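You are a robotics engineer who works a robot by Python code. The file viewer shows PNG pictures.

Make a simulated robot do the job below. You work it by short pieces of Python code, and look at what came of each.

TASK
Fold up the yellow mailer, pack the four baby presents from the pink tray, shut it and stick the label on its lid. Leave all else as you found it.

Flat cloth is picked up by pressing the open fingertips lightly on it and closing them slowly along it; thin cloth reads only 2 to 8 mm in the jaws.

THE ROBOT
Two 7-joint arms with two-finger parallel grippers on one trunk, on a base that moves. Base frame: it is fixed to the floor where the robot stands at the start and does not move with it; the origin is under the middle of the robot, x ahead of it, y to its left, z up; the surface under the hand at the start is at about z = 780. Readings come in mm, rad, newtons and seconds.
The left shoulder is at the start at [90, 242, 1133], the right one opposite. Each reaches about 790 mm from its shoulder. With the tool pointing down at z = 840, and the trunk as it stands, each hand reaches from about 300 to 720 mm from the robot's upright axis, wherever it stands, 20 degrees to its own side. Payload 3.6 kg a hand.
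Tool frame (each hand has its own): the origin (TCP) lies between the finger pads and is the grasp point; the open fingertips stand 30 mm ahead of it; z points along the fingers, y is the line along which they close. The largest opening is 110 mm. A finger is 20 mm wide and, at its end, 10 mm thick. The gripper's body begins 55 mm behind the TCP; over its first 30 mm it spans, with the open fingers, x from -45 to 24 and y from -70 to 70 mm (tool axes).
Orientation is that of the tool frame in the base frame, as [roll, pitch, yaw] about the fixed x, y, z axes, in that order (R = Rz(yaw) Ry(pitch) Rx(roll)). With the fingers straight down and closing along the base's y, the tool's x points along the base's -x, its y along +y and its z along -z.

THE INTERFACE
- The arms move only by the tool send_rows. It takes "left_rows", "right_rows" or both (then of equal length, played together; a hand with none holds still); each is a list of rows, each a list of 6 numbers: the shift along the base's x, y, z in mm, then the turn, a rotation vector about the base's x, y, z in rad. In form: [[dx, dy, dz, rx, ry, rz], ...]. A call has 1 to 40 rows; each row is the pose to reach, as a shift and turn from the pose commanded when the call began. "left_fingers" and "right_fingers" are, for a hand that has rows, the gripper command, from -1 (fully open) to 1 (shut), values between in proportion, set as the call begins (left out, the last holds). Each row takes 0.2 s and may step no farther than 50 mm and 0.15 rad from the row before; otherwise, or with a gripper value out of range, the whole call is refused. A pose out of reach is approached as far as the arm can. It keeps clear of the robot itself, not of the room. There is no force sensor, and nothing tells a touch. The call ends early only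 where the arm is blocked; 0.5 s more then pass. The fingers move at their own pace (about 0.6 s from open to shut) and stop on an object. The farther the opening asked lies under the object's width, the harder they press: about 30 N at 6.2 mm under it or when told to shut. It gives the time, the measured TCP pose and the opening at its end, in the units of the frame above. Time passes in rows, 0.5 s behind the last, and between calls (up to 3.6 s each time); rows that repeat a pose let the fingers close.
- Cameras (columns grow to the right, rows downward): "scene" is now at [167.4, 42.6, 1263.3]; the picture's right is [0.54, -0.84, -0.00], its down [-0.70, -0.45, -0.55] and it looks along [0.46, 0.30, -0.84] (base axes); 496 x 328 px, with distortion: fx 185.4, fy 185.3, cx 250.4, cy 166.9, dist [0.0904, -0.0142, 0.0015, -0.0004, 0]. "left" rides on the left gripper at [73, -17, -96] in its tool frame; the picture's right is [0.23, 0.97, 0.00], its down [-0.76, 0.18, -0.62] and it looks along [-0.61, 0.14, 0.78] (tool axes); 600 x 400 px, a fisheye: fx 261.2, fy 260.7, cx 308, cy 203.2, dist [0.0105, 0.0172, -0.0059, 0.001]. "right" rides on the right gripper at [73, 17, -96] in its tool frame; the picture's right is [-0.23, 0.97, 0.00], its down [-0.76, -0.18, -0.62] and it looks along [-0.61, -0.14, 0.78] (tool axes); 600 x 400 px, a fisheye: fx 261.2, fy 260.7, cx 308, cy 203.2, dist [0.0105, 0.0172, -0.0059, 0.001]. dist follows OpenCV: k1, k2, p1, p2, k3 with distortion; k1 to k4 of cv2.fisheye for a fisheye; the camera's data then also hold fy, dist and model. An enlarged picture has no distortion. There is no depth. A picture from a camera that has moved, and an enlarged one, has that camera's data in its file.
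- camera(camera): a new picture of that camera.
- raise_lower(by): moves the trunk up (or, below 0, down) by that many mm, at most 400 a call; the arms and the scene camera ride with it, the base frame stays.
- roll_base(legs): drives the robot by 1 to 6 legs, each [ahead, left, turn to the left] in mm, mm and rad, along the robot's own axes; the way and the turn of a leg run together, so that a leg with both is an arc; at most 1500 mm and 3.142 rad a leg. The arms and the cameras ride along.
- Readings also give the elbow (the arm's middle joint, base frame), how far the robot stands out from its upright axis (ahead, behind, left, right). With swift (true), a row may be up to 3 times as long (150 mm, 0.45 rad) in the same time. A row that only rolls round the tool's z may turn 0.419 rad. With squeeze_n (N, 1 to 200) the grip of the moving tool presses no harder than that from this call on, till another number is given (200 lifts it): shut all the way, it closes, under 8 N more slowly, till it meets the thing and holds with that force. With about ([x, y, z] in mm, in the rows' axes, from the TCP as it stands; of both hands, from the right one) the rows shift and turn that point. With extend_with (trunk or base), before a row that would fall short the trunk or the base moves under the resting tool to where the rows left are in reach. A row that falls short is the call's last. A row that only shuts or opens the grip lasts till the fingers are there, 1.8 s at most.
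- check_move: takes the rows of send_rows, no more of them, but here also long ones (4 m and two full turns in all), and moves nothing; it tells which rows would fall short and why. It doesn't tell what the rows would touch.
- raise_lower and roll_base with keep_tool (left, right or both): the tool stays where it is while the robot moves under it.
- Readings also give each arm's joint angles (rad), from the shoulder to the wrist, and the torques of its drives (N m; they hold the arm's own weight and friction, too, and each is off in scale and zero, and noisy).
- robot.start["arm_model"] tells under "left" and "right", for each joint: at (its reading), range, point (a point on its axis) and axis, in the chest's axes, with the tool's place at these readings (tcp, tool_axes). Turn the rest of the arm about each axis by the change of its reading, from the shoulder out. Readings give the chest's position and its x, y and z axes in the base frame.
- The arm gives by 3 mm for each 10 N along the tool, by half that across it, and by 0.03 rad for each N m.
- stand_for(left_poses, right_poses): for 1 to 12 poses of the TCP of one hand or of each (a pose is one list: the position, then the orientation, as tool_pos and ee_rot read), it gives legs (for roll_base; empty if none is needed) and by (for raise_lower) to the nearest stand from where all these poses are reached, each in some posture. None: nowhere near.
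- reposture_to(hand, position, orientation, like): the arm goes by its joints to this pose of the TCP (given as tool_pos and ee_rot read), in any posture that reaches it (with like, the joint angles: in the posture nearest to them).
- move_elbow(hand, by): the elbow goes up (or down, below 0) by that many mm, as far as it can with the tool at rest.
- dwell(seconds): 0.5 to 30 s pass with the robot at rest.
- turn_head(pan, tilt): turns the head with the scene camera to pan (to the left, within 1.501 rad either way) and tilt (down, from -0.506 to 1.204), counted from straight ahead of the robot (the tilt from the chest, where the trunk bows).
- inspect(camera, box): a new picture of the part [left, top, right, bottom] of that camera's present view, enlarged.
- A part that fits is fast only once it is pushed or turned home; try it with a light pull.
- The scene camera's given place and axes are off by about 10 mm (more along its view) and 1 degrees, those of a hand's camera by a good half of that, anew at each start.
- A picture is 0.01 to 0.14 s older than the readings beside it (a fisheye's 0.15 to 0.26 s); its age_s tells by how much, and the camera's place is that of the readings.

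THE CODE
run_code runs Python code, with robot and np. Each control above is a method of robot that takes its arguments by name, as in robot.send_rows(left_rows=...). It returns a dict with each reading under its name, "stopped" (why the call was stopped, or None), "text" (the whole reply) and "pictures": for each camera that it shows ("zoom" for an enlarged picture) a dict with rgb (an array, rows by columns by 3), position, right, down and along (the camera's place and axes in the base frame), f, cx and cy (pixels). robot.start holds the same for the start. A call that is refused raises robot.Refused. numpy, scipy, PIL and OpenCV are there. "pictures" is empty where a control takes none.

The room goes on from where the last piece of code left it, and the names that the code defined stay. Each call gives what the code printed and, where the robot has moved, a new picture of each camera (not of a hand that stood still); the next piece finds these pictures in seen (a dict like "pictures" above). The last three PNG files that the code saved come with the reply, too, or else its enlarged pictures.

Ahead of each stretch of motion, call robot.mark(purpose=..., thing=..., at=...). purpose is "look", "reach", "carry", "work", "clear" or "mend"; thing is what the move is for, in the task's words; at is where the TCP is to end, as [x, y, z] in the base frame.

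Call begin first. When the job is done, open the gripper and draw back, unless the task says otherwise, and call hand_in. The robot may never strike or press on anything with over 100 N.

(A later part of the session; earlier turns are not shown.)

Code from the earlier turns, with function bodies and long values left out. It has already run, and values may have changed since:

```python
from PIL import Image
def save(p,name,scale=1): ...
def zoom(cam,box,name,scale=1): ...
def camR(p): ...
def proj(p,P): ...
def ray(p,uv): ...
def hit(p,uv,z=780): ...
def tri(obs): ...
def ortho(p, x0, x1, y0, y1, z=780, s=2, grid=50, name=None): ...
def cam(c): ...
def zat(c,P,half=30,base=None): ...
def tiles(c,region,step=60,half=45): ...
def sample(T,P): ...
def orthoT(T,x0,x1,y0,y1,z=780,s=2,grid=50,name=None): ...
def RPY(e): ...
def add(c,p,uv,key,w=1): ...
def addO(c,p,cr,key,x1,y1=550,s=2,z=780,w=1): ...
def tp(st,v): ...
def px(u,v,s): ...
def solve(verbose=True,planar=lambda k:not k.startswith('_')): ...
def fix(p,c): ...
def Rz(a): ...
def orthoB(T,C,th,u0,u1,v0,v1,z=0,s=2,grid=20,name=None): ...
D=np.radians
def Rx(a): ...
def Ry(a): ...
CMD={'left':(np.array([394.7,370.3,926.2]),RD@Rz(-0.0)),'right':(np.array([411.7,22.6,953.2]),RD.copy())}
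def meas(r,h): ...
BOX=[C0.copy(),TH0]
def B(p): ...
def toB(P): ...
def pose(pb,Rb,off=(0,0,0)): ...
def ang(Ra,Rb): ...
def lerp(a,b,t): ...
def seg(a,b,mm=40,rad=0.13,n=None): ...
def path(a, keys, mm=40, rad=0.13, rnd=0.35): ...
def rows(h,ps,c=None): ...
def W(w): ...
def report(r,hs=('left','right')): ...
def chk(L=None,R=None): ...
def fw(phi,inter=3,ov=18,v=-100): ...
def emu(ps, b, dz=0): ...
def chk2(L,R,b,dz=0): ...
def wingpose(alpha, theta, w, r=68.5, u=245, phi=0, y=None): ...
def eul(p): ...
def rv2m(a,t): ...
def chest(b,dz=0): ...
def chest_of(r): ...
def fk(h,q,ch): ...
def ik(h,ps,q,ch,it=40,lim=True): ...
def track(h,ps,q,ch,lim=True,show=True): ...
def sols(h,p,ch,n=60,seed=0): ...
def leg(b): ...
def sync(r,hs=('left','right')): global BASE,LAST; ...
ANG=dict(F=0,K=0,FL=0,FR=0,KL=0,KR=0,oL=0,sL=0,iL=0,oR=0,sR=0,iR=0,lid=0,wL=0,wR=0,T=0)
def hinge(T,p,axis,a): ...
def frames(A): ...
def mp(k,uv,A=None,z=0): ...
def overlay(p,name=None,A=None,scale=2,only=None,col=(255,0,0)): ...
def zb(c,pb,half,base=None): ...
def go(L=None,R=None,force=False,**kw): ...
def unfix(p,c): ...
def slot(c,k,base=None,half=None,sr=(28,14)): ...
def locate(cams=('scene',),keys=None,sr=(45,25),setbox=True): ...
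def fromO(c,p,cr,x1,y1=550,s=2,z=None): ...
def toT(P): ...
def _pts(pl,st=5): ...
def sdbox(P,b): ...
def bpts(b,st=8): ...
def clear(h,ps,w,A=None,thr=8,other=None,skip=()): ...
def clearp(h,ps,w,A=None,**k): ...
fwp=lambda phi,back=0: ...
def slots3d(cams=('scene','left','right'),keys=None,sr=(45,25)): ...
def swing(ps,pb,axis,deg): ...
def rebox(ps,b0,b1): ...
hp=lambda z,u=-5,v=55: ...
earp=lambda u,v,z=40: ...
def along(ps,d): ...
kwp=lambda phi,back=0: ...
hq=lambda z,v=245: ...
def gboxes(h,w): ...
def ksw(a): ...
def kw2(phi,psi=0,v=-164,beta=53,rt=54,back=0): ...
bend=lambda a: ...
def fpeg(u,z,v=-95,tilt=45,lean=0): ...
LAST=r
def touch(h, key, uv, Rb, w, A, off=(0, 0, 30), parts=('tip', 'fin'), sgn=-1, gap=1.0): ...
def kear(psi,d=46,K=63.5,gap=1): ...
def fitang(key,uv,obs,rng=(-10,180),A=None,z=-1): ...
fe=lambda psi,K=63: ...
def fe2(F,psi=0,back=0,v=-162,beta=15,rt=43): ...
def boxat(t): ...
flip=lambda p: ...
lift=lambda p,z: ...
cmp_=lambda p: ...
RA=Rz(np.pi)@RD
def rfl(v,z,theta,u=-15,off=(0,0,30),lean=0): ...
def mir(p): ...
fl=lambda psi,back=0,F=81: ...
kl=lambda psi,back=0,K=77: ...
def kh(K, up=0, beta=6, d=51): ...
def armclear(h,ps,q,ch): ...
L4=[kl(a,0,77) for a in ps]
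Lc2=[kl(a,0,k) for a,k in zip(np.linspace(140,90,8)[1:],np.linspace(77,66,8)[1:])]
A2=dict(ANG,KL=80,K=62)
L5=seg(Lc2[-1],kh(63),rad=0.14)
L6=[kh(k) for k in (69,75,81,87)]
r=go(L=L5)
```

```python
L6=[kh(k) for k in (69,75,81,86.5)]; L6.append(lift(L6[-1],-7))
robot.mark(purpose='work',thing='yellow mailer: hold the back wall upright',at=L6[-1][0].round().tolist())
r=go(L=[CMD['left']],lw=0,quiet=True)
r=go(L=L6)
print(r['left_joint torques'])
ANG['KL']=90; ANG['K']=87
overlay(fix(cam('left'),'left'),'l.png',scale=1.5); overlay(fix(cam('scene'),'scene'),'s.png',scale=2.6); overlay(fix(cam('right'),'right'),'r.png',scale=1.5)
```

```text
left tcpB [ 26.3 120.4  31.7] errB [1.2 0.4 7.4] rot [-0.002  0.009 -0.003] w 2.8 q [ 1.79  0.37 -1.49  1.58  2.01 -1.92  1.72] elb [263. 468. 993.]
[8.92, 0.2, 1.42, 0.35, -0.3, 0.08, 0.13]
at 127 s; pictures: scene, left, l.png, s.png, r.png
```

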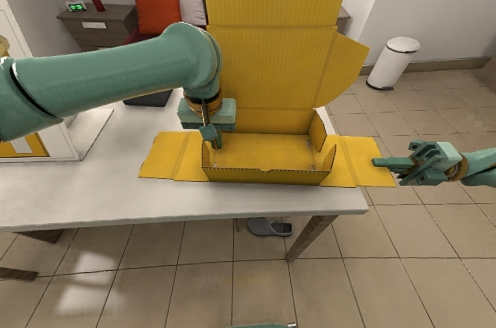

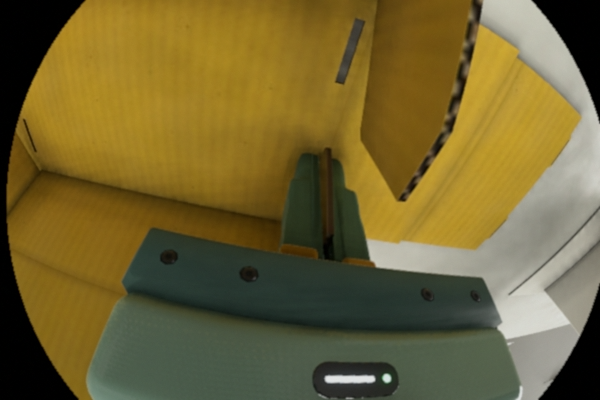

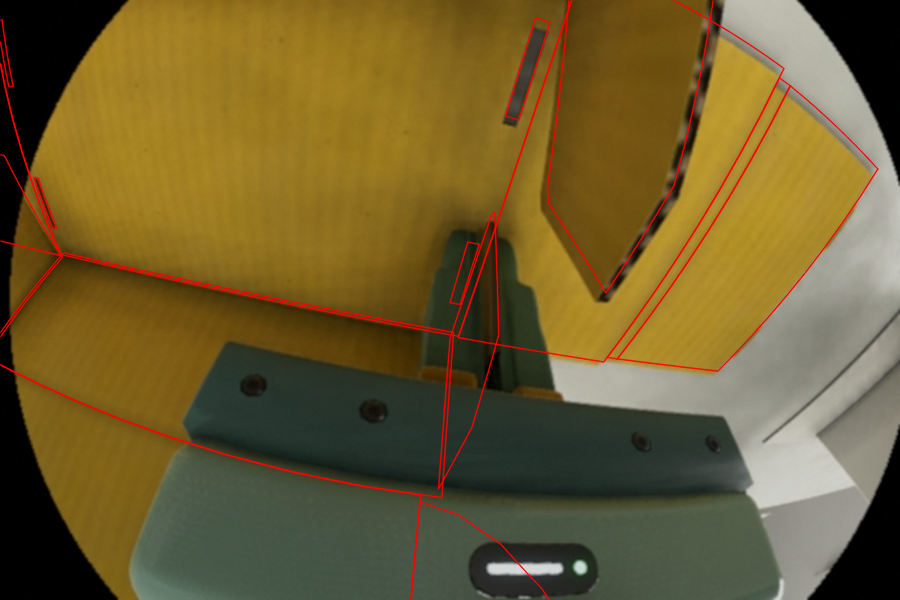

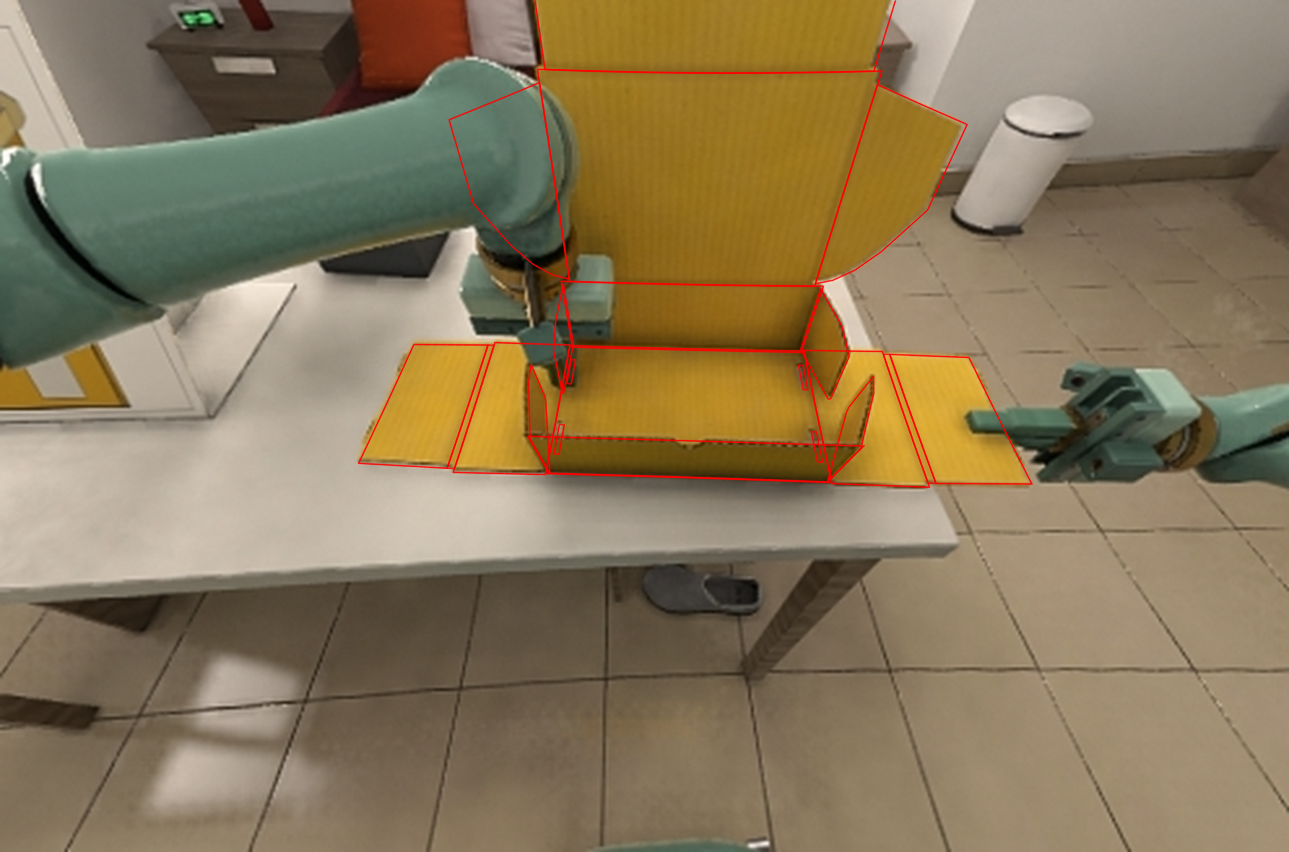

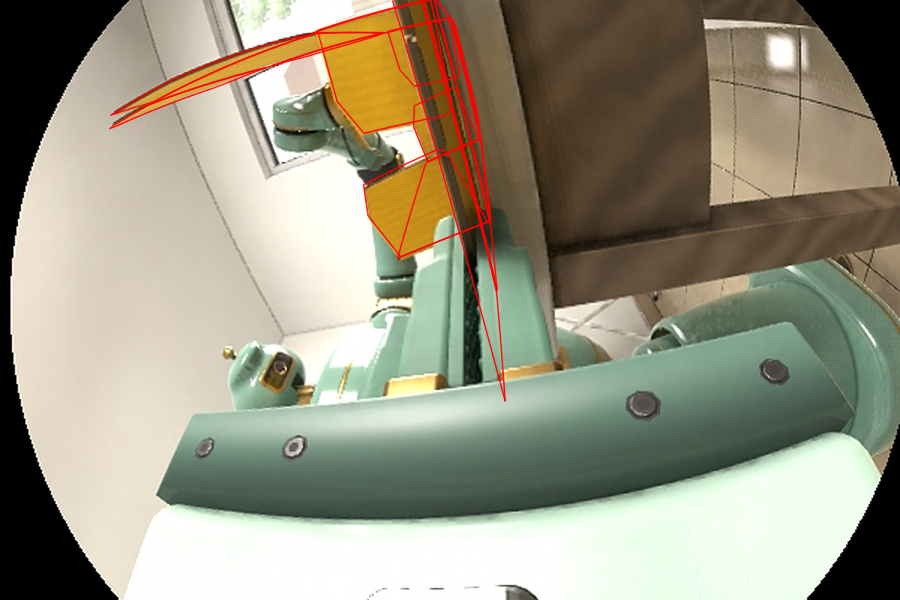

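```python
w=46; U=-14; LEAN=14
lead=lambda v,z,lean=0:rfl(v,z,90,U,(0,-(w/2+10),31),lean)
trail=lambda v,z,th,lean=LEAN:rfl(v,z,th,U,(0,w/2,31),lean)
Rc=CMD['right']
R1=path(Rc,[cmp_(p) for p in [lead(-299,32),lead(-299,-14),lead(-226,-11)]],mm=32)
R2=path(R1[-1],[cmp_(p) for p in [lead(-219,76),trail(-165,48,90,6),trail(-125,64,90,9)]],mm=18)
R3=[cmp_(trail(-125,64,t,l)) for t,l in zip(np.linspace(90,0,13)[1:],np.linspace(9,LEAN,13)[1:])]
R4=[cmp_(trail(-125,z,0)) for z in (54,45,38)]
for nm,Rr in(('1',R1),('2',R2),('3',R3),('4',R4)):
    print(nm,[tuple(toB(p[0]).round().astype(int).tolist()) for p in Rr])
print('R1');clearp('right',R1,w,thr=8)
A3=dict(ANG,FR=90,KR=90,oR=90)
print('R2');clearp('right',R2,w,A=A3,thr=10,skip=('oR','sR','iR'))
print('R3');clearp('right',R3+R4,w,A=A3,thr=14,skip=('oR','sR','iR','FR','KR'),other=(CMD['left'],2))
r=chk(R=R1+R2+R3+R4)
_=track('right',R1+R2+R3+R4,np.array(LAST['right_joint angles']),chest_of(LAST))
```

```text
1 [(-17, -317, -2), (-16, -332, -24), (-16, -319, -47), (-16, -289, -46), (-16, -259, -45)]
2 [(-16, -257, -28), (-16, -256, -11), (-16, -254, 6), (-16, -253, 23), (-17, -247, 39), (-17, -235, 50), (-18, -220, 58), (-18, -205, 66), (-19, -189, 73), (-19, -173, 79), (-20, -158, 86)]
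3 [(-21, -154, 89), (-21, -150, 93), (-22, -146, 96), (-23, -142, 98), (-23, -137, 99), (-24, -132, 100), (-24, -127, 101), (-24, -122, 100), (-25, -117, 100), (-24, -112, 98), (-24, -108, 96), (-24, -104, 93)]
4 [(-24, -104, 83), (-24, -104, 74), (-24, -104, 67)]
R1
3 [('iR', 'fin-', 6.2)]
4 [('iR', 'fin-', 5.0)]
R2
10 [('FR', 'tip+', 5.5)]
R3
every row is in reach
0 [ 1.24  1.22 -1.52  1.24 -0.52  1.78 -1.16] err 0.0 elbow [ 288. -405.  943.] wrist [ 524. -372.  779.]
1 [ 1.21  1.17 -1.53  1.1  -0.57  1.9  -1.25] err 0.0 elbow [ 295. -395.  930.] wrist [ 527. -386.  758.]
2 [ 1.18  1.11 -1.54  1.06 -0.56  1.88 -1.29] err 0.0 elbow [ 300. -385.  916.] wrist [ 526. -373.  734.]
3 [ 1.18  1.12 -1.53  1.17 -0.49  1.73 -1.22] err 0.0 elbow [ 300. -386.  917.] wrist [ 521. -343.  735.]
4 [ 1.18  1.11 -1.52  1.27 -0.44  1.6  -1.16] err 0.0 elbow [ 301. -385.  917.] wrist [ 516. -314.  737.]
5 [ 1.21  1.15 -1.52  1.33 -0.43  1.56 -1.11] err 0.0 elbow [ 298. -392.  926.] wrist [ 516. -312.  754.]
6 [ 1.23  1.18 -1.51  1.39 -0.42  1.53 -1.07] err 0.0 elbow [ 294. -398.  935.] wrist [ 516. -311.  771.]
7 [ 1.26  1.21 -1.5   1.44 -0.41  1.51 -1.02] err 0.0 elbow [ 291. -403.  944.] wrist [ 516. -309.  788.]
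8 [ 1.28  1.24 -1.5   1.49 -0.4   1.48 -0.98] err 0.0 elbow [ 287. -408.  951.] wrist [ 516. -308.  805.]
9 [ 1.31  1.27 -1.48  1.54 -0.39  1.44 -0.94] err 0.0 elbow [ 284. -412.  958.] wrist [ 514. -303.  821.]
10 [ 1.32  1.27 -1.47  1.59 -0.37  1.38 -0.91] err 0.0 elbow [ 284. -413.  961.] wrist [ 512. -290.  832.]
11 [ 1.33  1.27 -1.46  1.64 -0.36  1.31 -0.9 ] err 0.0 elbow [ 285. -412.  962.] wrist [ 509. -276.  840.]
12 [ 1.34  1.27 -1.45  1.69 -0.34  1.25 -0.88] err 0.0 elbow [ 287. -411.  962.] wrist [ 506. -261.  848.]
13 [ 1.35  1.25 -1.45  1.73 -0.32  1.18 -0.87] err 0.0 elbow [ 290. -409.  962.] wrist [ 503. -245.  855.]
14 [ 1.36  1.24 -1.44  1.77 -0.31  1.12 -0.85] err 0.0 elbow [ 294. -406.  961.] wrist [ 500. -230.  861.]
15 [ 1.37  1.22 -1.43  1.81 -0.3   1.05 -0.83] err 0.0 elbow [ 298. -403.  960.] wrist [ 497. -214.  867.]
16 [ 1.47  1.26 -1.47  1.88 -0.41  0.94 -0.64] err 0.0 elbow [ 295. -408.  974.] wrist [ 492. -210.  896.]
17 [ 1.58  1.28 -1.53  1.94 -0.56  0.85 -0.42] err 0.0 elbow [ 295. -410.  987.] wrist [ 486. -202.  923.]
18 [ 1.7   1.28 -1.59  2.   -0.76  0.79 -0.18] err 0.0 elbow [ 297. -411. 1000.] wrist [ 478. -191.  949.]
19 [ 1.83  1.27 -1.66  2.05 -0.98  0.77  0.09] err 0.0 elbow [ 301. -408. 1012.] wrist [ 471. -177.  973.]
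20 [ 1.95  1.24 -1.73  2.1  -1.21  0.8   0.33] err 0.0 elbow [ 309. -402. 1025.] wrist [ 463. -159.  995.]
21 [ 2.05  1.19 -1.78  2.14 -1.42  0.86  0.54] err 0.0 elbow [ 319. -394. 1039.] wrist [ 455. -139. 1014.]
22 [ 2.13  1.13 -1.82  2.16 -1.59  0.96  0.71] err 0.0 elbow [ 331. -381. 1053.] wrist [ 446. -116. 1030.]
23 [ 2.2   1.05 -1.86  2.17 -1.73  1.06  0.84] err 0.0 elbow [ 345. -364. 1069.] wrist [ 438.  -91. 1043.]
24 [ 2.26  0.96 -1.89  2.18 -1.83  1.17  0.93] err 0.0 elbow [ 358. -343. 1086.] wrist [ 431.  -65. 1052.]
25 [ 2.31  0.86 -1.93  2.17 -1.9   1.28  1.  ] err 0.0 elbow [ 370. -319. 1104.] wrist [ 423.  -38. 1058.]
26 [ 2.35  0.76 -1.97  2.15 -1.95  1.38  1.05] err 0.0 elbow [ 380. -290. 1121.] wrist [ 417.   -9. 1061.]
27 [ 2.39  0.64 -2.01  2.11 -1.98  1.48  1.09] err 0.0 elbow [ 388. -259. 1137.] wrist [ 411.   19. 1059.]
28 [ 2.36  0.64 -2.02  2.12 -2.    1.46  1.11] err 0.0 elbow [ 390. -257. 1132.] wrist [ 411.   19. 1049.]
29 [ 2.35  0.64 -2.03  2.12 -2.02  1.45  1.12] err 0.0 elbow [ 393. -256. 1127.] wrist [ 411.   19. 1040.]
30 [ 2.33  0.63 -2.04  2.12 -2.04  1.44  1.14] err 0.0 elbow [ 394. -255. 1124.] wrist [ 411.   19. 1033.]
at 127 s; pictures: scene
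```

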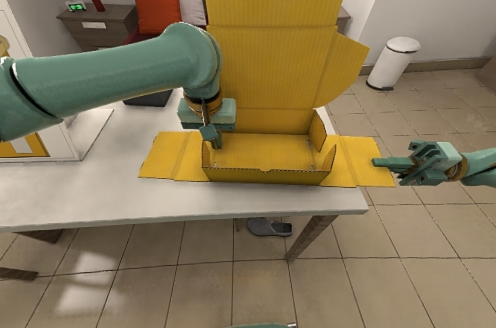

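```python
robot.mark(purpose='reach',thing='yellow mailer: under the right side flap',at=R1[-1][0].round().tolist())
r=go(R=[CMD['right']],rw=w,quiet=True)
r=go(R=R1,quiet=True)
robot.mark(purpose='work',thing='yellow mailer: raise the right side wall',at=R2[-1][0].round().tolist())
r=go(R=R2); report(r,['left'])
print(r['text'][:300]); print(r['left_joint torques'],r['right_joint torques'])
ANG.update(FR=90,KR=90,oR=90)
overlay(fix(cam('left'),'left'),'l.png',scale=1.5); overlay(fix(cam('scene'),'scene'),'s.png',scale=2.6); overlay(fix(cam('right'),'right'),'r.png',scale=1.5)
```

```text
right tcpB [ -17.4 -156.8   85.8] errB [2.5 0.7 0.1] rot [ 0.002  0.001 -0.009] w 46.8 q [ 1.38  1.22 -1.43  1.8  -0.29  1.05 -0.83] elb [ 300. -400.  959.]
left tcpB [ 26.3 120.3  31.7] errB [1.2 0.3 7.4] rot [-0.006  0.01  -0.003] w 2.8 q [ 1.79  0.38 -1.48  1.58  2.02 -1.92  1.72] elb [264. 470. 989.]
clock: 132.2
left_tool_pos: [471.9, 255.1, 813.4]
left_ee_rot: [-3.136, 0.086, -2.991]
left_width: 2.8
left_joint angles: [1.792, 0.377, -1.485, 1.583, 2.016, -1.915, 1.717]
left_joint torques: [9.98, -1.19, 1.59, -0.27, -0.48, -0.08, 0.14]
left_elbow: [263.7, 470.5, 989.4]
right_tool_pos: [470.9, -
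[9.98, -1.19, 1.59, -0.27, -0.48, -0.08, 0.14] [9.35, 3.87, 8.53, 1.53, 0.8, 0.35, -0.02]
at 132 s; pictures: scene, right, l.png, s.png, r.png
```

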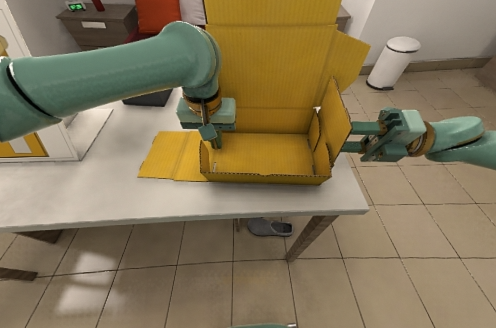

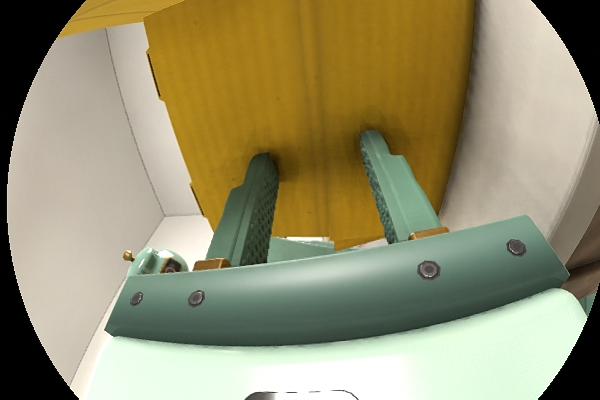

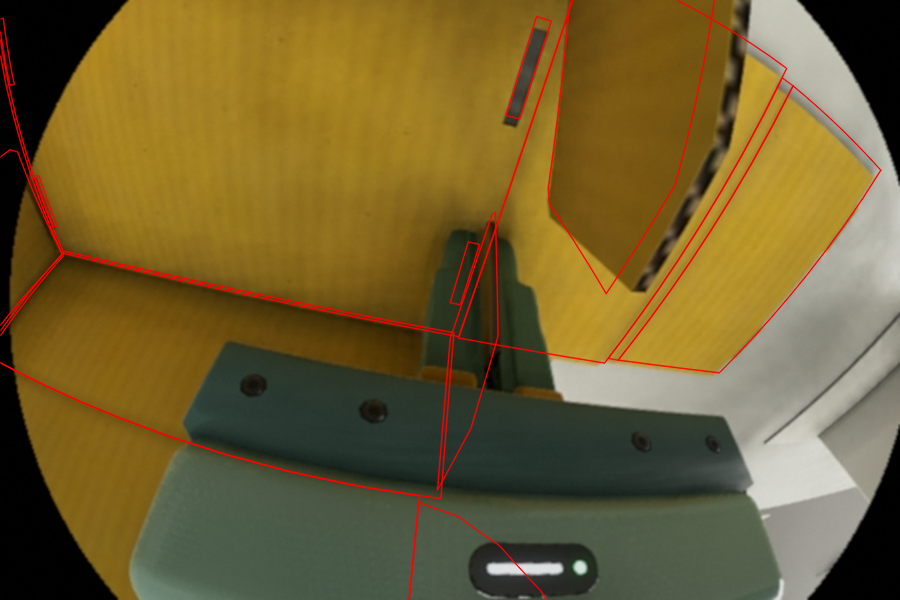

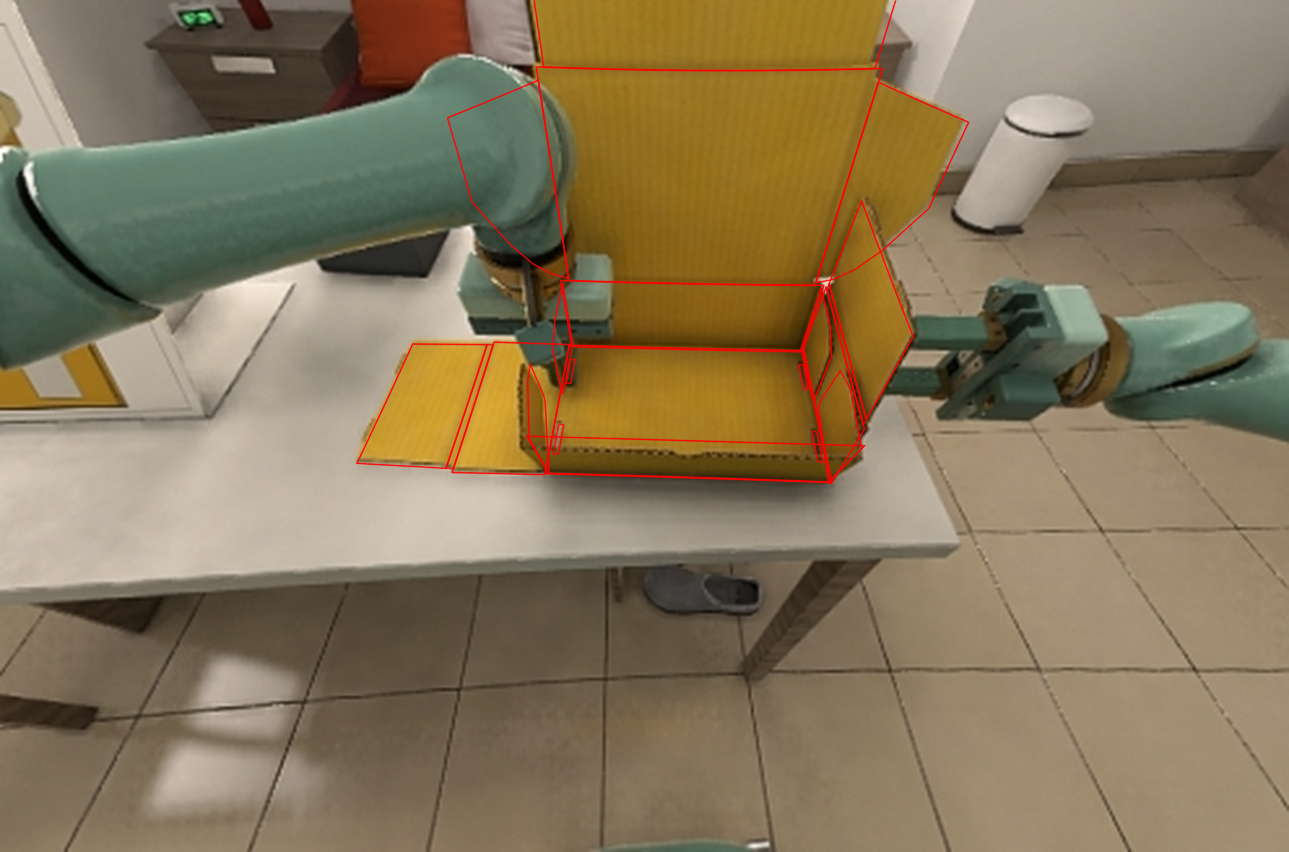

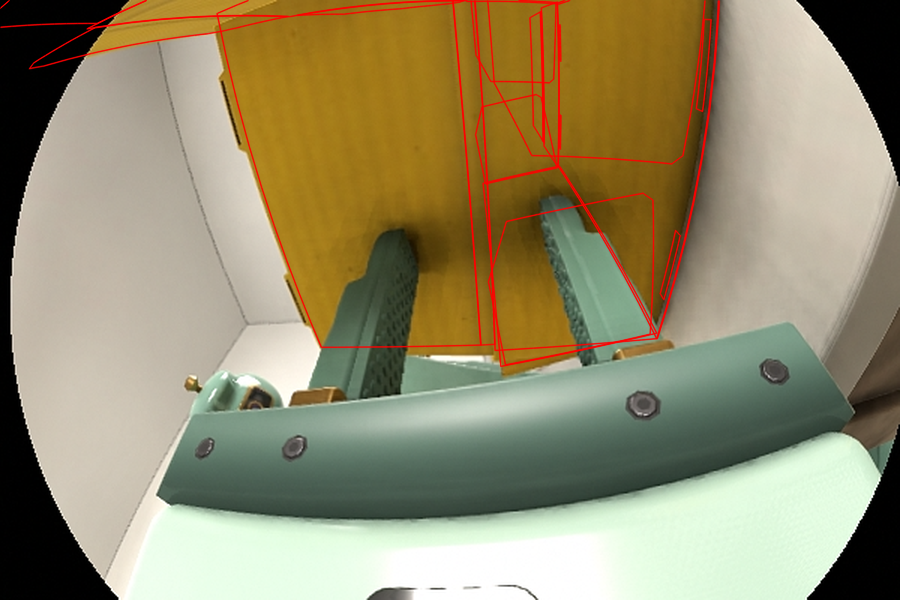

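```python
ANG['F']=73
z=zb('scene',(-30,-120,60),45); overlay(z,'z.png',scale=2)
z2=zb('scene',(-80,120,60),35); overlay(z2,'z2.png',scale=1.5)
```

```text
at 132 s; pictures: z.png, z2.png
```

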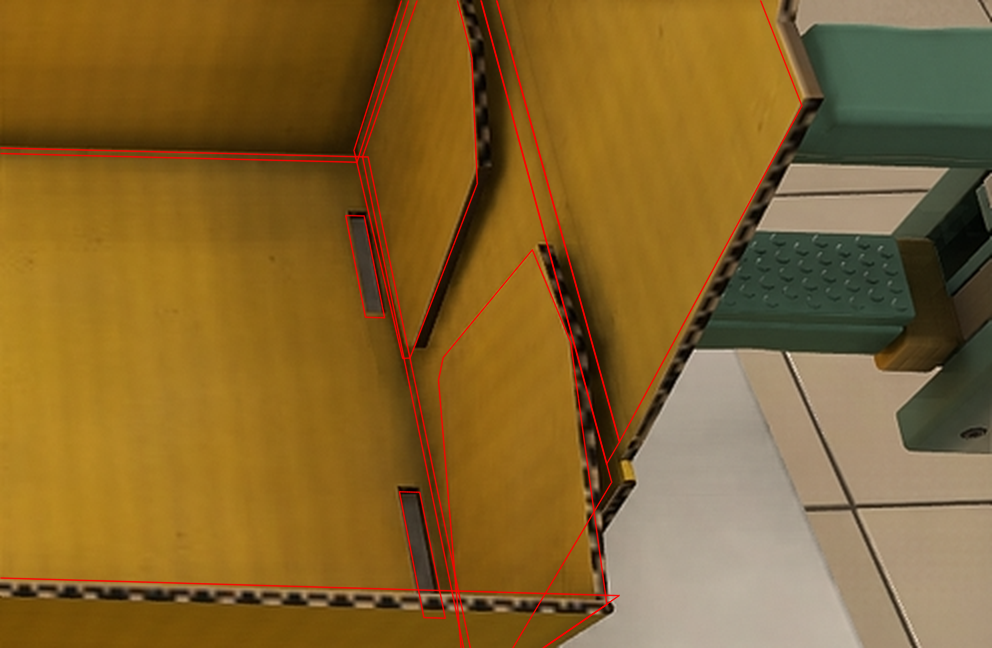

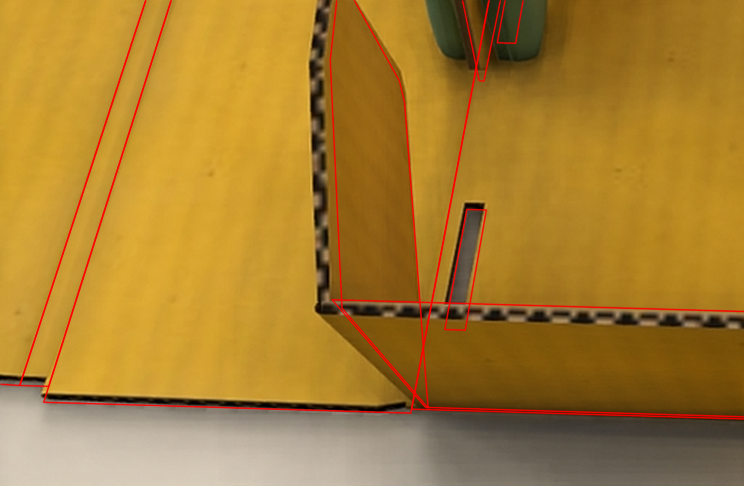

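```python
ANG['F']=72.5
robot.mark(purpose='work',thing='yellow mailer: roll the right inner wall in',at=R4[-1][0].round().tolist())
r=go(R=R3[:10]); report(r,['left'])
print(r['left_joint torques'],r['right_joint torques'])
ANG.update(sR=30,iR=70)
overlay(fix(cam('scene'),'scene'),'s.png',scale=2.6); overlay(fix(cam('right'),'right'),'r.png',scale=1.5)
z=zb('scene',(-30,-120,60),45); overlay(z,'z.png',scale=2)
```

```text
right tcpB [ -23.8 -114.4  109.3] errB [ 0.7 -2.1 11.4] rot [ 0.019 -0.008 -0.001] w 45.1 q [ 2.35  0.88 -1.93  2.17 -1.86  1.28  0.98] elb [ 368. -326. 1104.]
left tcpB [ 26.3 120.4  31.7] errB [1.2 0.4 7.4] rot [ 0.002  0.008 -0.002] w 2.8 q [ 1.8   0.38 -1.49  1.58  2.02 -1.92  1.72] elb [265. 472. 988.]
[9.75, -2.53, 2.14, 1.18, 0.49, 0.33, 0.19] [3.68, -6.44, 1.84, -0.6, -0.14, -1.22, 0.15]
at 135 s; pictures: scene, right, s.png, r.png, z.png
```

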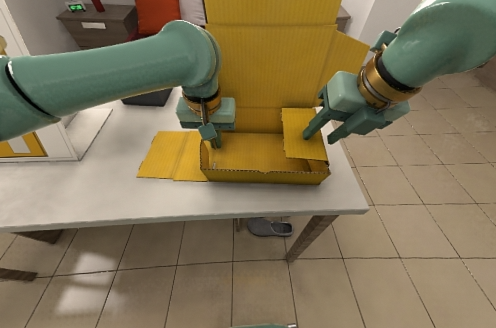

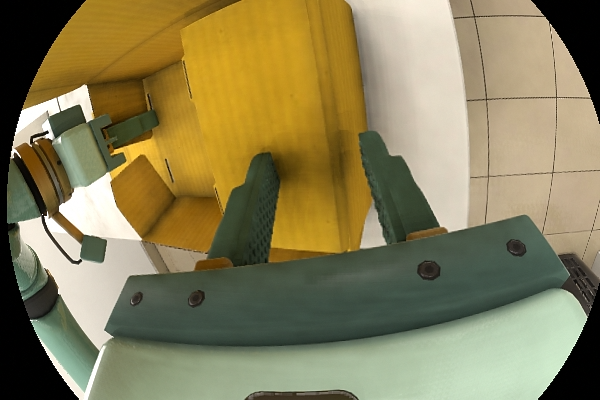

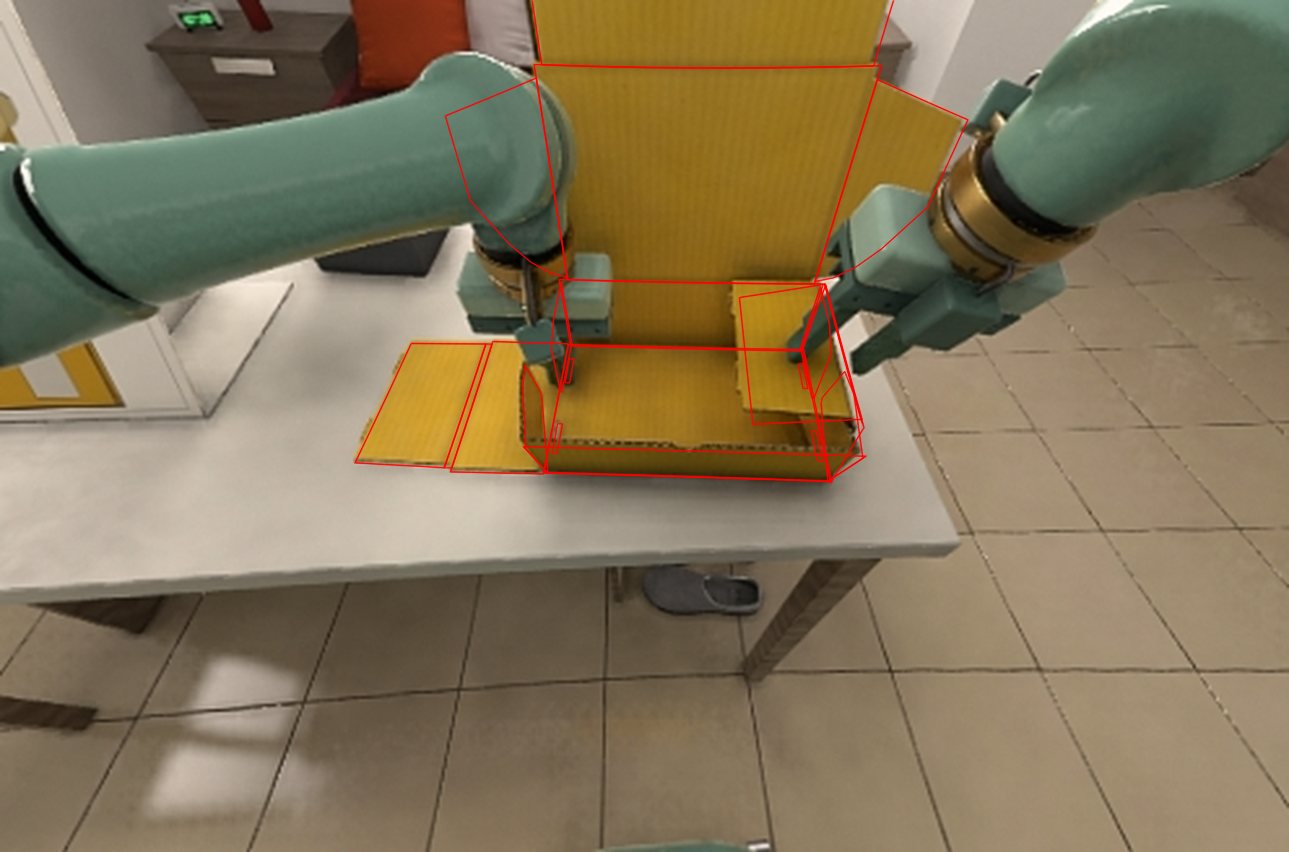

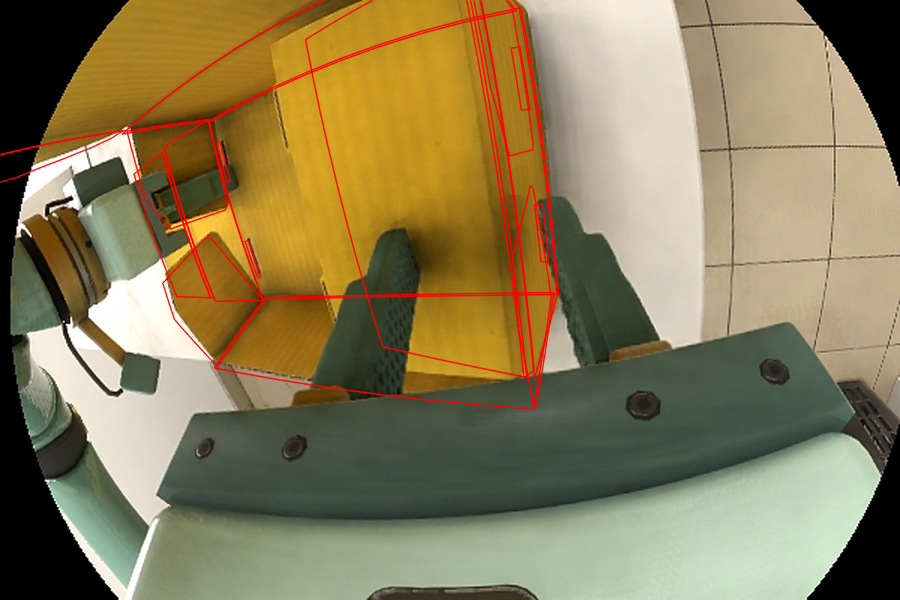

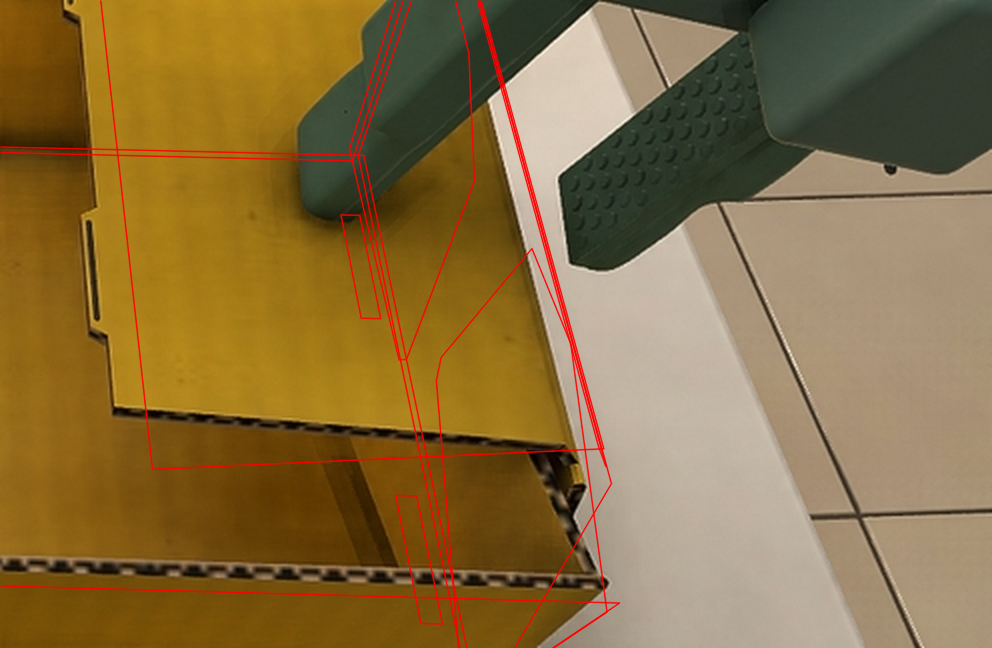

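```python
ANG.update(F=75.5,oR=93,FR=96,KR=93,sR=10,iR=78)
z=zb('scene',(-70,-115,75),22); overlay(z,'z.png',scale=2); Image.fromarray(z['rgb']).resize((992,656),Image.LANCZOS).save('z0.png')
z2=zb('right',(40,-118,80),90); overlay(z2,'z2.png',scale=1.5)
```

```text
at 135 s; pictures: z.png, z0.png, z2.png
```

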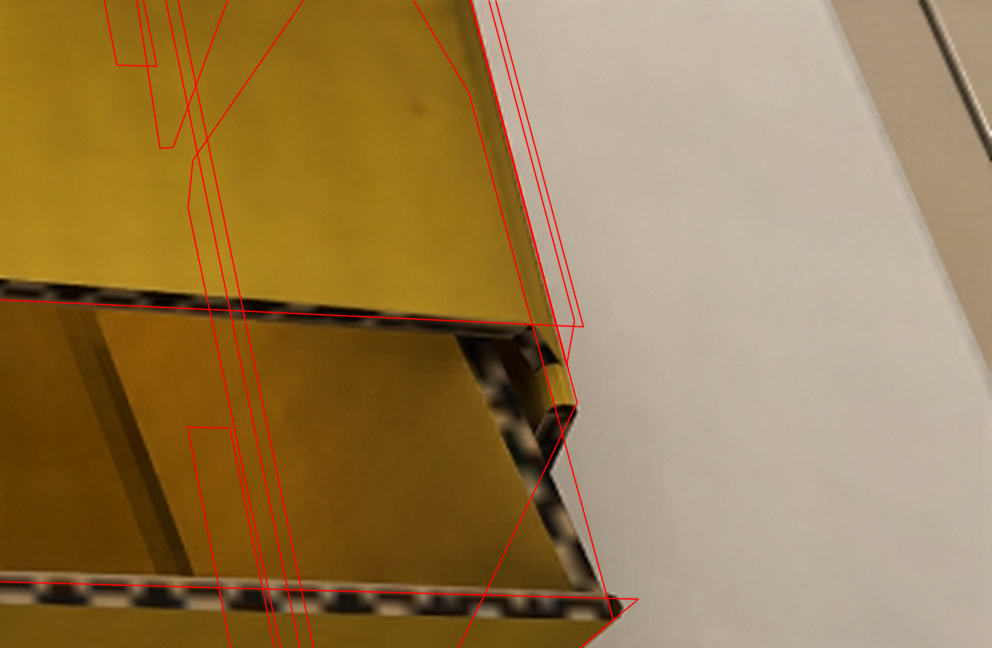

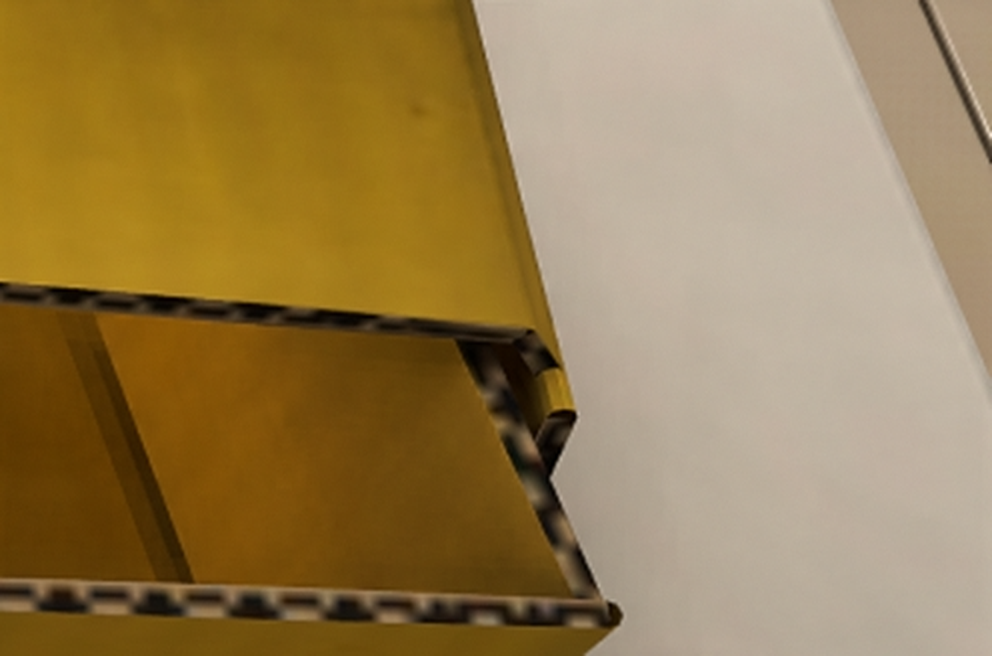

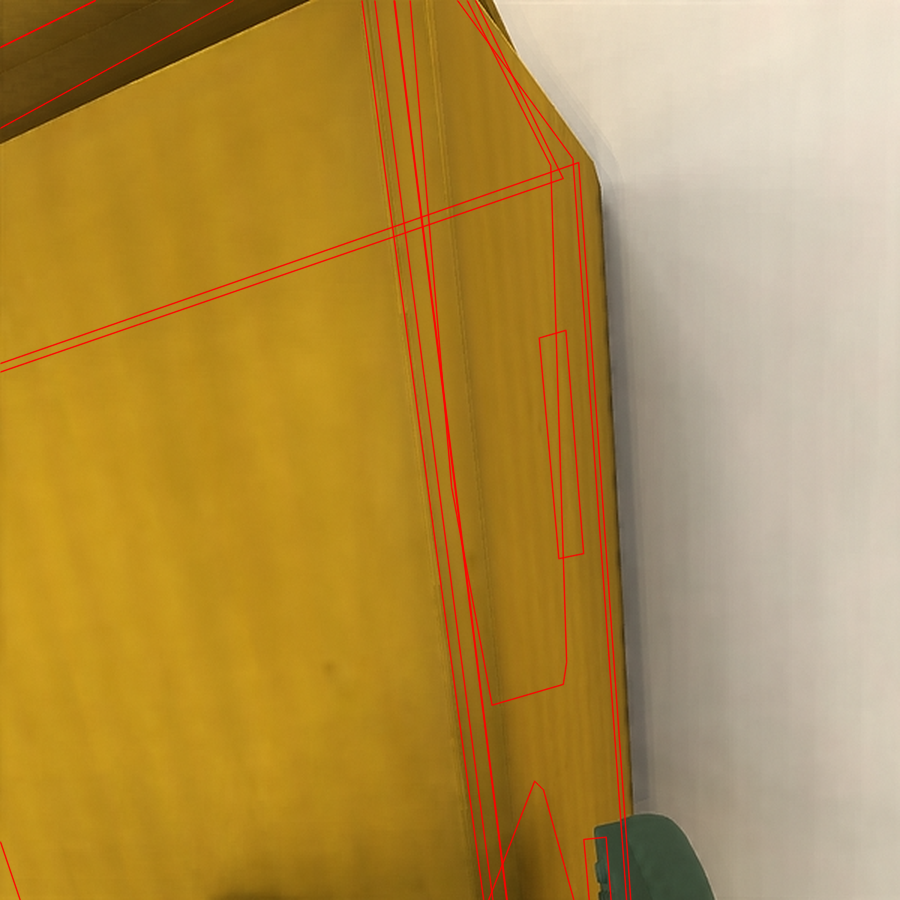

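```python
print(gboxes('right',46))
def tipc(w,sgn=-1): return np.array([[x,sgn*(w/2+t),31.] for x in(-10,10) for t in(0,10)])
m=meas(LAST,'right'); C=np.array([toB(m[0]+m[1]@c) for c in tipc(45.1)]); print(C.round(1))
zc=C[:,2].min()
def kp(u,v,zl,yaw,lean,th,w):
    Rb=Rz(D(yaw))@Ry(-D(lean))@Rx(D(th))@RA; c=tipc(w)@Rb.T; t=np.array([u,v,0])-c.mean(0); t[2]=zl-c[:,2].min()
    return cmp_(pose(t,Rb))
u0,v0=C.mean(0)[:2]; print(u0,v0,zc)
keys=[(0,13,8),(-3,13,1),(-10,12,-4),(-18,11,-5),(-26,10,-5),(-34,9,-5),(-42,8,-5),(-50,6,-5),(-58,4,-5),(-66,3,-4),(-74,2,-4),(-82,1,-3),(-90,0,-2)]
n=len(keys)
K1=[kp(u0+(-25-u0)*max(0,(i-5)/(n-6)),v0+(-86-v0)*(i+1)/n,zc-1.5 if i else zc-3,*k,46) for i,k in enumerate(keys)]
for p in K1: print(toB(p[0]).round(1),[toB(p[0]+p[1]@c).round(0) for c in (tipc(46,1).mean(0),)])
ANG.update(F=75.5,oR=93,FR=104,KR=95,sR=30,iR=58)
clearp('right',K1,46,thr=10,skip=('iR','sR','oR','FR'),other=(CMD['left'],2))
K2=[kp(6,-86,zc-1.5,-90,0,t,108) for t in (1,5,9,13)]
K3=[kp(u,-86,zc-1.5,-90,0,13,108) for u in (13,20,27)]
for p in K2+K3: print(toB(p[0]).round(1),(toB(p[0]+p[1]@np.array([0,54,31]))+[2.3,1.5,1]).round(1))
clearp('right',K2,108,thr=10,skip=('iR','sR','oR'),other=(CMD['left'],2))
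r=chk(R=K1+K2+K3)
_=track('right',K1+K2+K3,np.array(LAST['right_joint angles']),chest_of(LAST))
```

```text
{'tip+': ((-10, 10), (23.0, 33.0), (10, 31)), 'fin+': ((-10, 10), (23.0, 38.0), (-45, 10)), 'car+': ((-14, 14), (23.0, 42.0), (-56, -45)), 'tip-': ((-10, 10), (-33.0, -23.0), (10, 31)), 'fin-': ((-10, 10), (-38.0, -23.0), (-45, 10)), 'car-': ((-14, 14), (-42.0, -23.0), (-56, -45)), 'body': ((-25, 24), (-70, 70), (-85, -55)), 'house': ((-28, 28), (-66, 66), (-112, -85)), 'wrist': ((-45, 45), (-45, 45), (-240, -112)), 'cam': ((58, 112), (-5, 43), (-132, -82)), 'brk': ((30, 80), (0, 24), (-150, -110)), 'sens': ((-46, -24), (-24, 24), (-110, -60))}
[[-27.8 -84.1  84.1]
 [-28.4 -74.5  86.8]
 [ -8.4 -84.2  88.8]
 [ -9.  -74.6  91.5]]
-18.382856838388342 -79.37524790013589 84.1330919191837
[ -26.7 -113.4  109.2] [array([ -19., -137.,   75.])]
[ -29.  -110.   113.7] [array([ -23., -138.,   83.])]
[ -31.9 -106.6  116.2] [array([ -31., -137.,   88.])]
[ -34.5 -104.9  116.7] [array([ -39., -136.,   89.])]
[ -36.9 -103.5  116.6] [array([ -46., -133.,   89.])]
[ -39.1 -101.9  116.5] [array([ -53., -130.,   88.])]
[ -41.9 -100.1  116.5] [array([ -59., -125.,   88.])]
[-44.1 -98.5 116.3] [array([ -66., -120.,   88.])]
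[-46.1 -96.8 116. ] [array([ -71., -115.,   88.])]
[-48.7 -94.9 115.3] [array([ -76., -109.,   86.])]
[-50.5 -92.5 115.2] [array([ -79., -102.,   86.])]
[-52.5 -90.1 114.5] [array([-82., -95.,  85.])]
[-54.2 -87.5 113.8] [array([-83., -88.,  84.])]
[-55.8 -87.5 111.7] [-107.   -86.    80.7]
[-57.8 -87.5 107.8] [-106.6  -86.    73.2]
[-59.4 -87.5 103.8] [-105.6  -86.    65.7]
[-60.8 -87.5  99.7] [-104.1  -86.    58.3]
[-53.8 -87.5  99.7] [-97.1 -86.   58.3]
[-46.8 -87.5  99.7] [-90.1 -86.   58.3]
[-39.8 -87.5  99.7] [-83.1 -86.   58.3]
1 [('F', 'tip+', 9.6)]
2 [('F', 'tip+', 9.8)]
every row is in reach
0 [ 2.4   0.78 -1.97  2.14 -1.89  1.4   1.  ] err 0.0 elbow [ 372. -298. 1126.] wrist [ 417.  -17. 1074.]
1 [ 2.45  0.67 -2.    2.11 -1.91  1.51  1.07] err 0.0 elbow [ 377. -269. 1146.] wrist [ 410.   11. 1080.]
2 [ 2.47  0.58 -2.01  2.06 -1.89  1.62  1.17] err 0.0 elbow [ 381. -242. 1158.] wrist [ 410.   36. 1083.]
3 [ 2.46  0.54 -2.01  2.02 -1.86  1.67  1.27] err 0.0 elbow [ 383. -233. 1159.] wrist [ 413.   45. 1084.]
4 [ 2.45  0.53 -2.    2.   -1.84  1.7   1.38] err 0.0 elbow [ 385. -229. 1157.] wrist [ 417.   50. 1085.]
5 [ 2.44  0.52 -1.99  1.98 -1.82  1.72  1.49] err 0.0 elbow [ 387. -226. 1154.] wrist [ 421.   53. 1085.]
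6 [ 2.42  0.52 -1.97  1.96 -1.8   1.75  1.6 ] err 0.0 elbow [ 389. -224. 1151.] wrist [ 425.   55. 1086.]
7 [ 2.4   0.53 -1.95  1.94 -1.77  1.76  1.71] err 0.0 elbow [ 391. -227. 1146.] wrist [ 432.   54. 1086.]
8 [ 2.38  0.55 -1.93  1.93 -1.75  1.76  1.83] err 0.0 elbow [ 393. -231. 1140.] wrist [ 437.   50. 1086.]
9 [ 2.36  0.57 -1.91  1.94 -1.74  1.75  1.98] err 0.0 elbow [ 394. -236. 1135.] wrist [ 436.   47. 1086.]
10 [ 2.35  0.58 -1.89  1.94 -1.73  1.74  2.11] err 0.0 elbow [ 395. -238. 1131.] wrist [ 438.   45. 1086.]
11 [ 2.33  0.59 -1.87  1.96 -1.74  1.72  2.27] err 0.0 elbow [ 395. -243. 1126.] wrist [ 435.   41. 1086.]
12 [ 2.32  0.61 -1.85  1.98 -1.75  1.7   2.44] err 0.0 elbow [ 395. -246. 1123.] wrist [ 430.   39. 1085.]
13 [ 2.33  0.61 -1.85  2.02 -1.8   1.68  2.5 ] err 0.0 elbow [ 394. -249. 1124.] wrist [ 419.   37. 1083.]
14 [ 2.33  0.62 -1.86  2.08 -1.86  1.64  2.57] err 0.0 elbow [ 393. -251. 1125.] wrist [ 404.   34. 1079.]
15 [ 2.34  0.63 -1.87  2.14 -1.93  1.62  2.65] err 0.0 elbow [ 392. -252. 1126.] wrist [ 389.   32. 1073.]
16 [ 2.34  0.63 -1.89  2.2  -2.01  1.6   2.73] err 0.0 elbow [ 392. -253. 1127.] wrist [ 375.   30. 1066.]
17 [ 2.34  0.62 -1.89  2.17 -2.01  1.6   2.7 ] err 0.0 elbow [ 392. -252. 1126.] wrist [ 382.   31. 1066.]
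18 [ 2.34  0.62 -1.89  2.15 -2.01  1.59  2.68] err 0.0 elbow [ 393. -251. 1125.] wrist [ 389.   32. 1066.]
19 [ 2.34  0.62 -1.9   2.12 -2.    1.59  2.66] err 0.0 elbow [ 393. -250. 1125.] wrist [ 396.   33. 1066.]
at 135 s; pictures: scene
```

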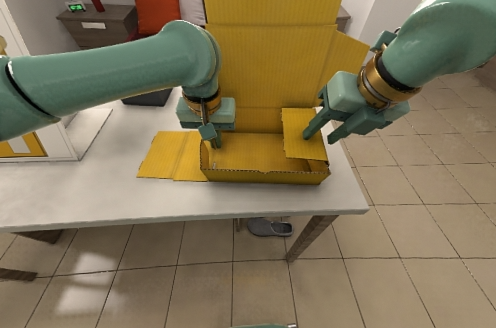

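```python
robot.mark(purpose='mend',thing='yellow mailer: bring the leaning front wall upright',at=K3[-1][0].round().tolist())
r=go(L=[lift(CMD['left'],-3)],R=K1)
print(r['left_joint torques'],r['right_joint torques'])
overlay(fix(cam('scene'),'scene'),'s.png',scale=2.6); overlay(fix(cam('right'),'right'),'r.png',scale=1.5)
z=zb('scene',(-50,-115,70),40); overlay(z,'z.png',scale=2)
```

```text
Traceback (most recent call last):
  File "code97", line 3, in <module>
    r=go(L=[lift(CMD['left'],-3)],R=K1)
  File "code21", line 11, in go
    return _go(L,R,**kw)
  File "code13", line 59, in go
    r=robot.send_rows(**a); LAST=r
Refused: row 3 steps farther than a row can; nothing moved
at 135 s; pictures: scene
```

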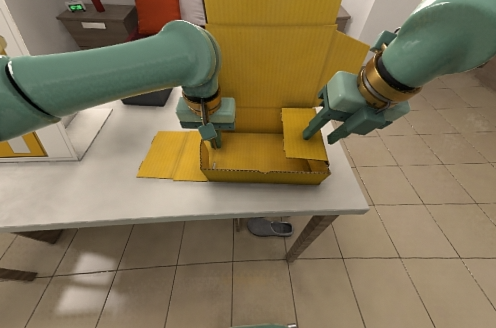

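```python
def dens(a,ps,mm=48,rad=0.147):
    out=[]
    for p in ps: out+=seg(a,p,mm,rad); a=p
    return out
keys=[(0,13,8),(-3,13,1),(-9,12,-4),(-17,11,-5),(-25,10,-5),(-33,9,-5),(-41,8,-5),(-49,7,-5),(-57,5.5,-5),(-65,4,-4),(-73,3,-4),(-81.5,1.5,-3),(-89.5,0.5,-2)]
K1=dens(CMD['right'],[kp(u0+(-25-u0)*max(0,(i-5)/(n-6)),v0+(-86-v0)*(i+1)/n,zc-1.5 if i else zc-3,*k,46) for i,k in enumerate(keys)])
print(len(K1))
r=go(L=[lift(CMD['left'],-3)],R=K1)
print(r['left_joint torques'],r['right_joint torques'])
overlay(fix(cam('scene'),'scene'),'s.png',scale=2.6); overlay(fix(cam('right'),'right'),'r.png',scale=1.5)
z=zb('scene',(-50,-115,70),40); overlay(z,'z.png',scale=2)
```

```text
15
left tcpB [ 26.3 120.4  31.6] errB [ 1.2  0.4 10.3] rot [ 0.001  0.008 -0.002] w 2.8 q [ 1.8   0.37 -1.49  1.59  2.02 -1.92  1.73] elb [265. 472. 988.]
right tcpB [-52.3 -85.9 116.2] errB [1.9 1.6 2.4] rot [-0.004 -0.016 -0.002] w 45.9 q [ 2.33  0.6  -1.85  1.98 -1.76  1.72  2.44] elb [ 398. -241. 1123.]
[6.97, -0.65, 0.25, 0.4, -0.09, 0.36, 0.03] [10.99, 0.2, 5.7, -2.39, -0.5, -0.34, 0.14]
at 138 s; pictures: scene, right, s.png, r.png, z.png
```

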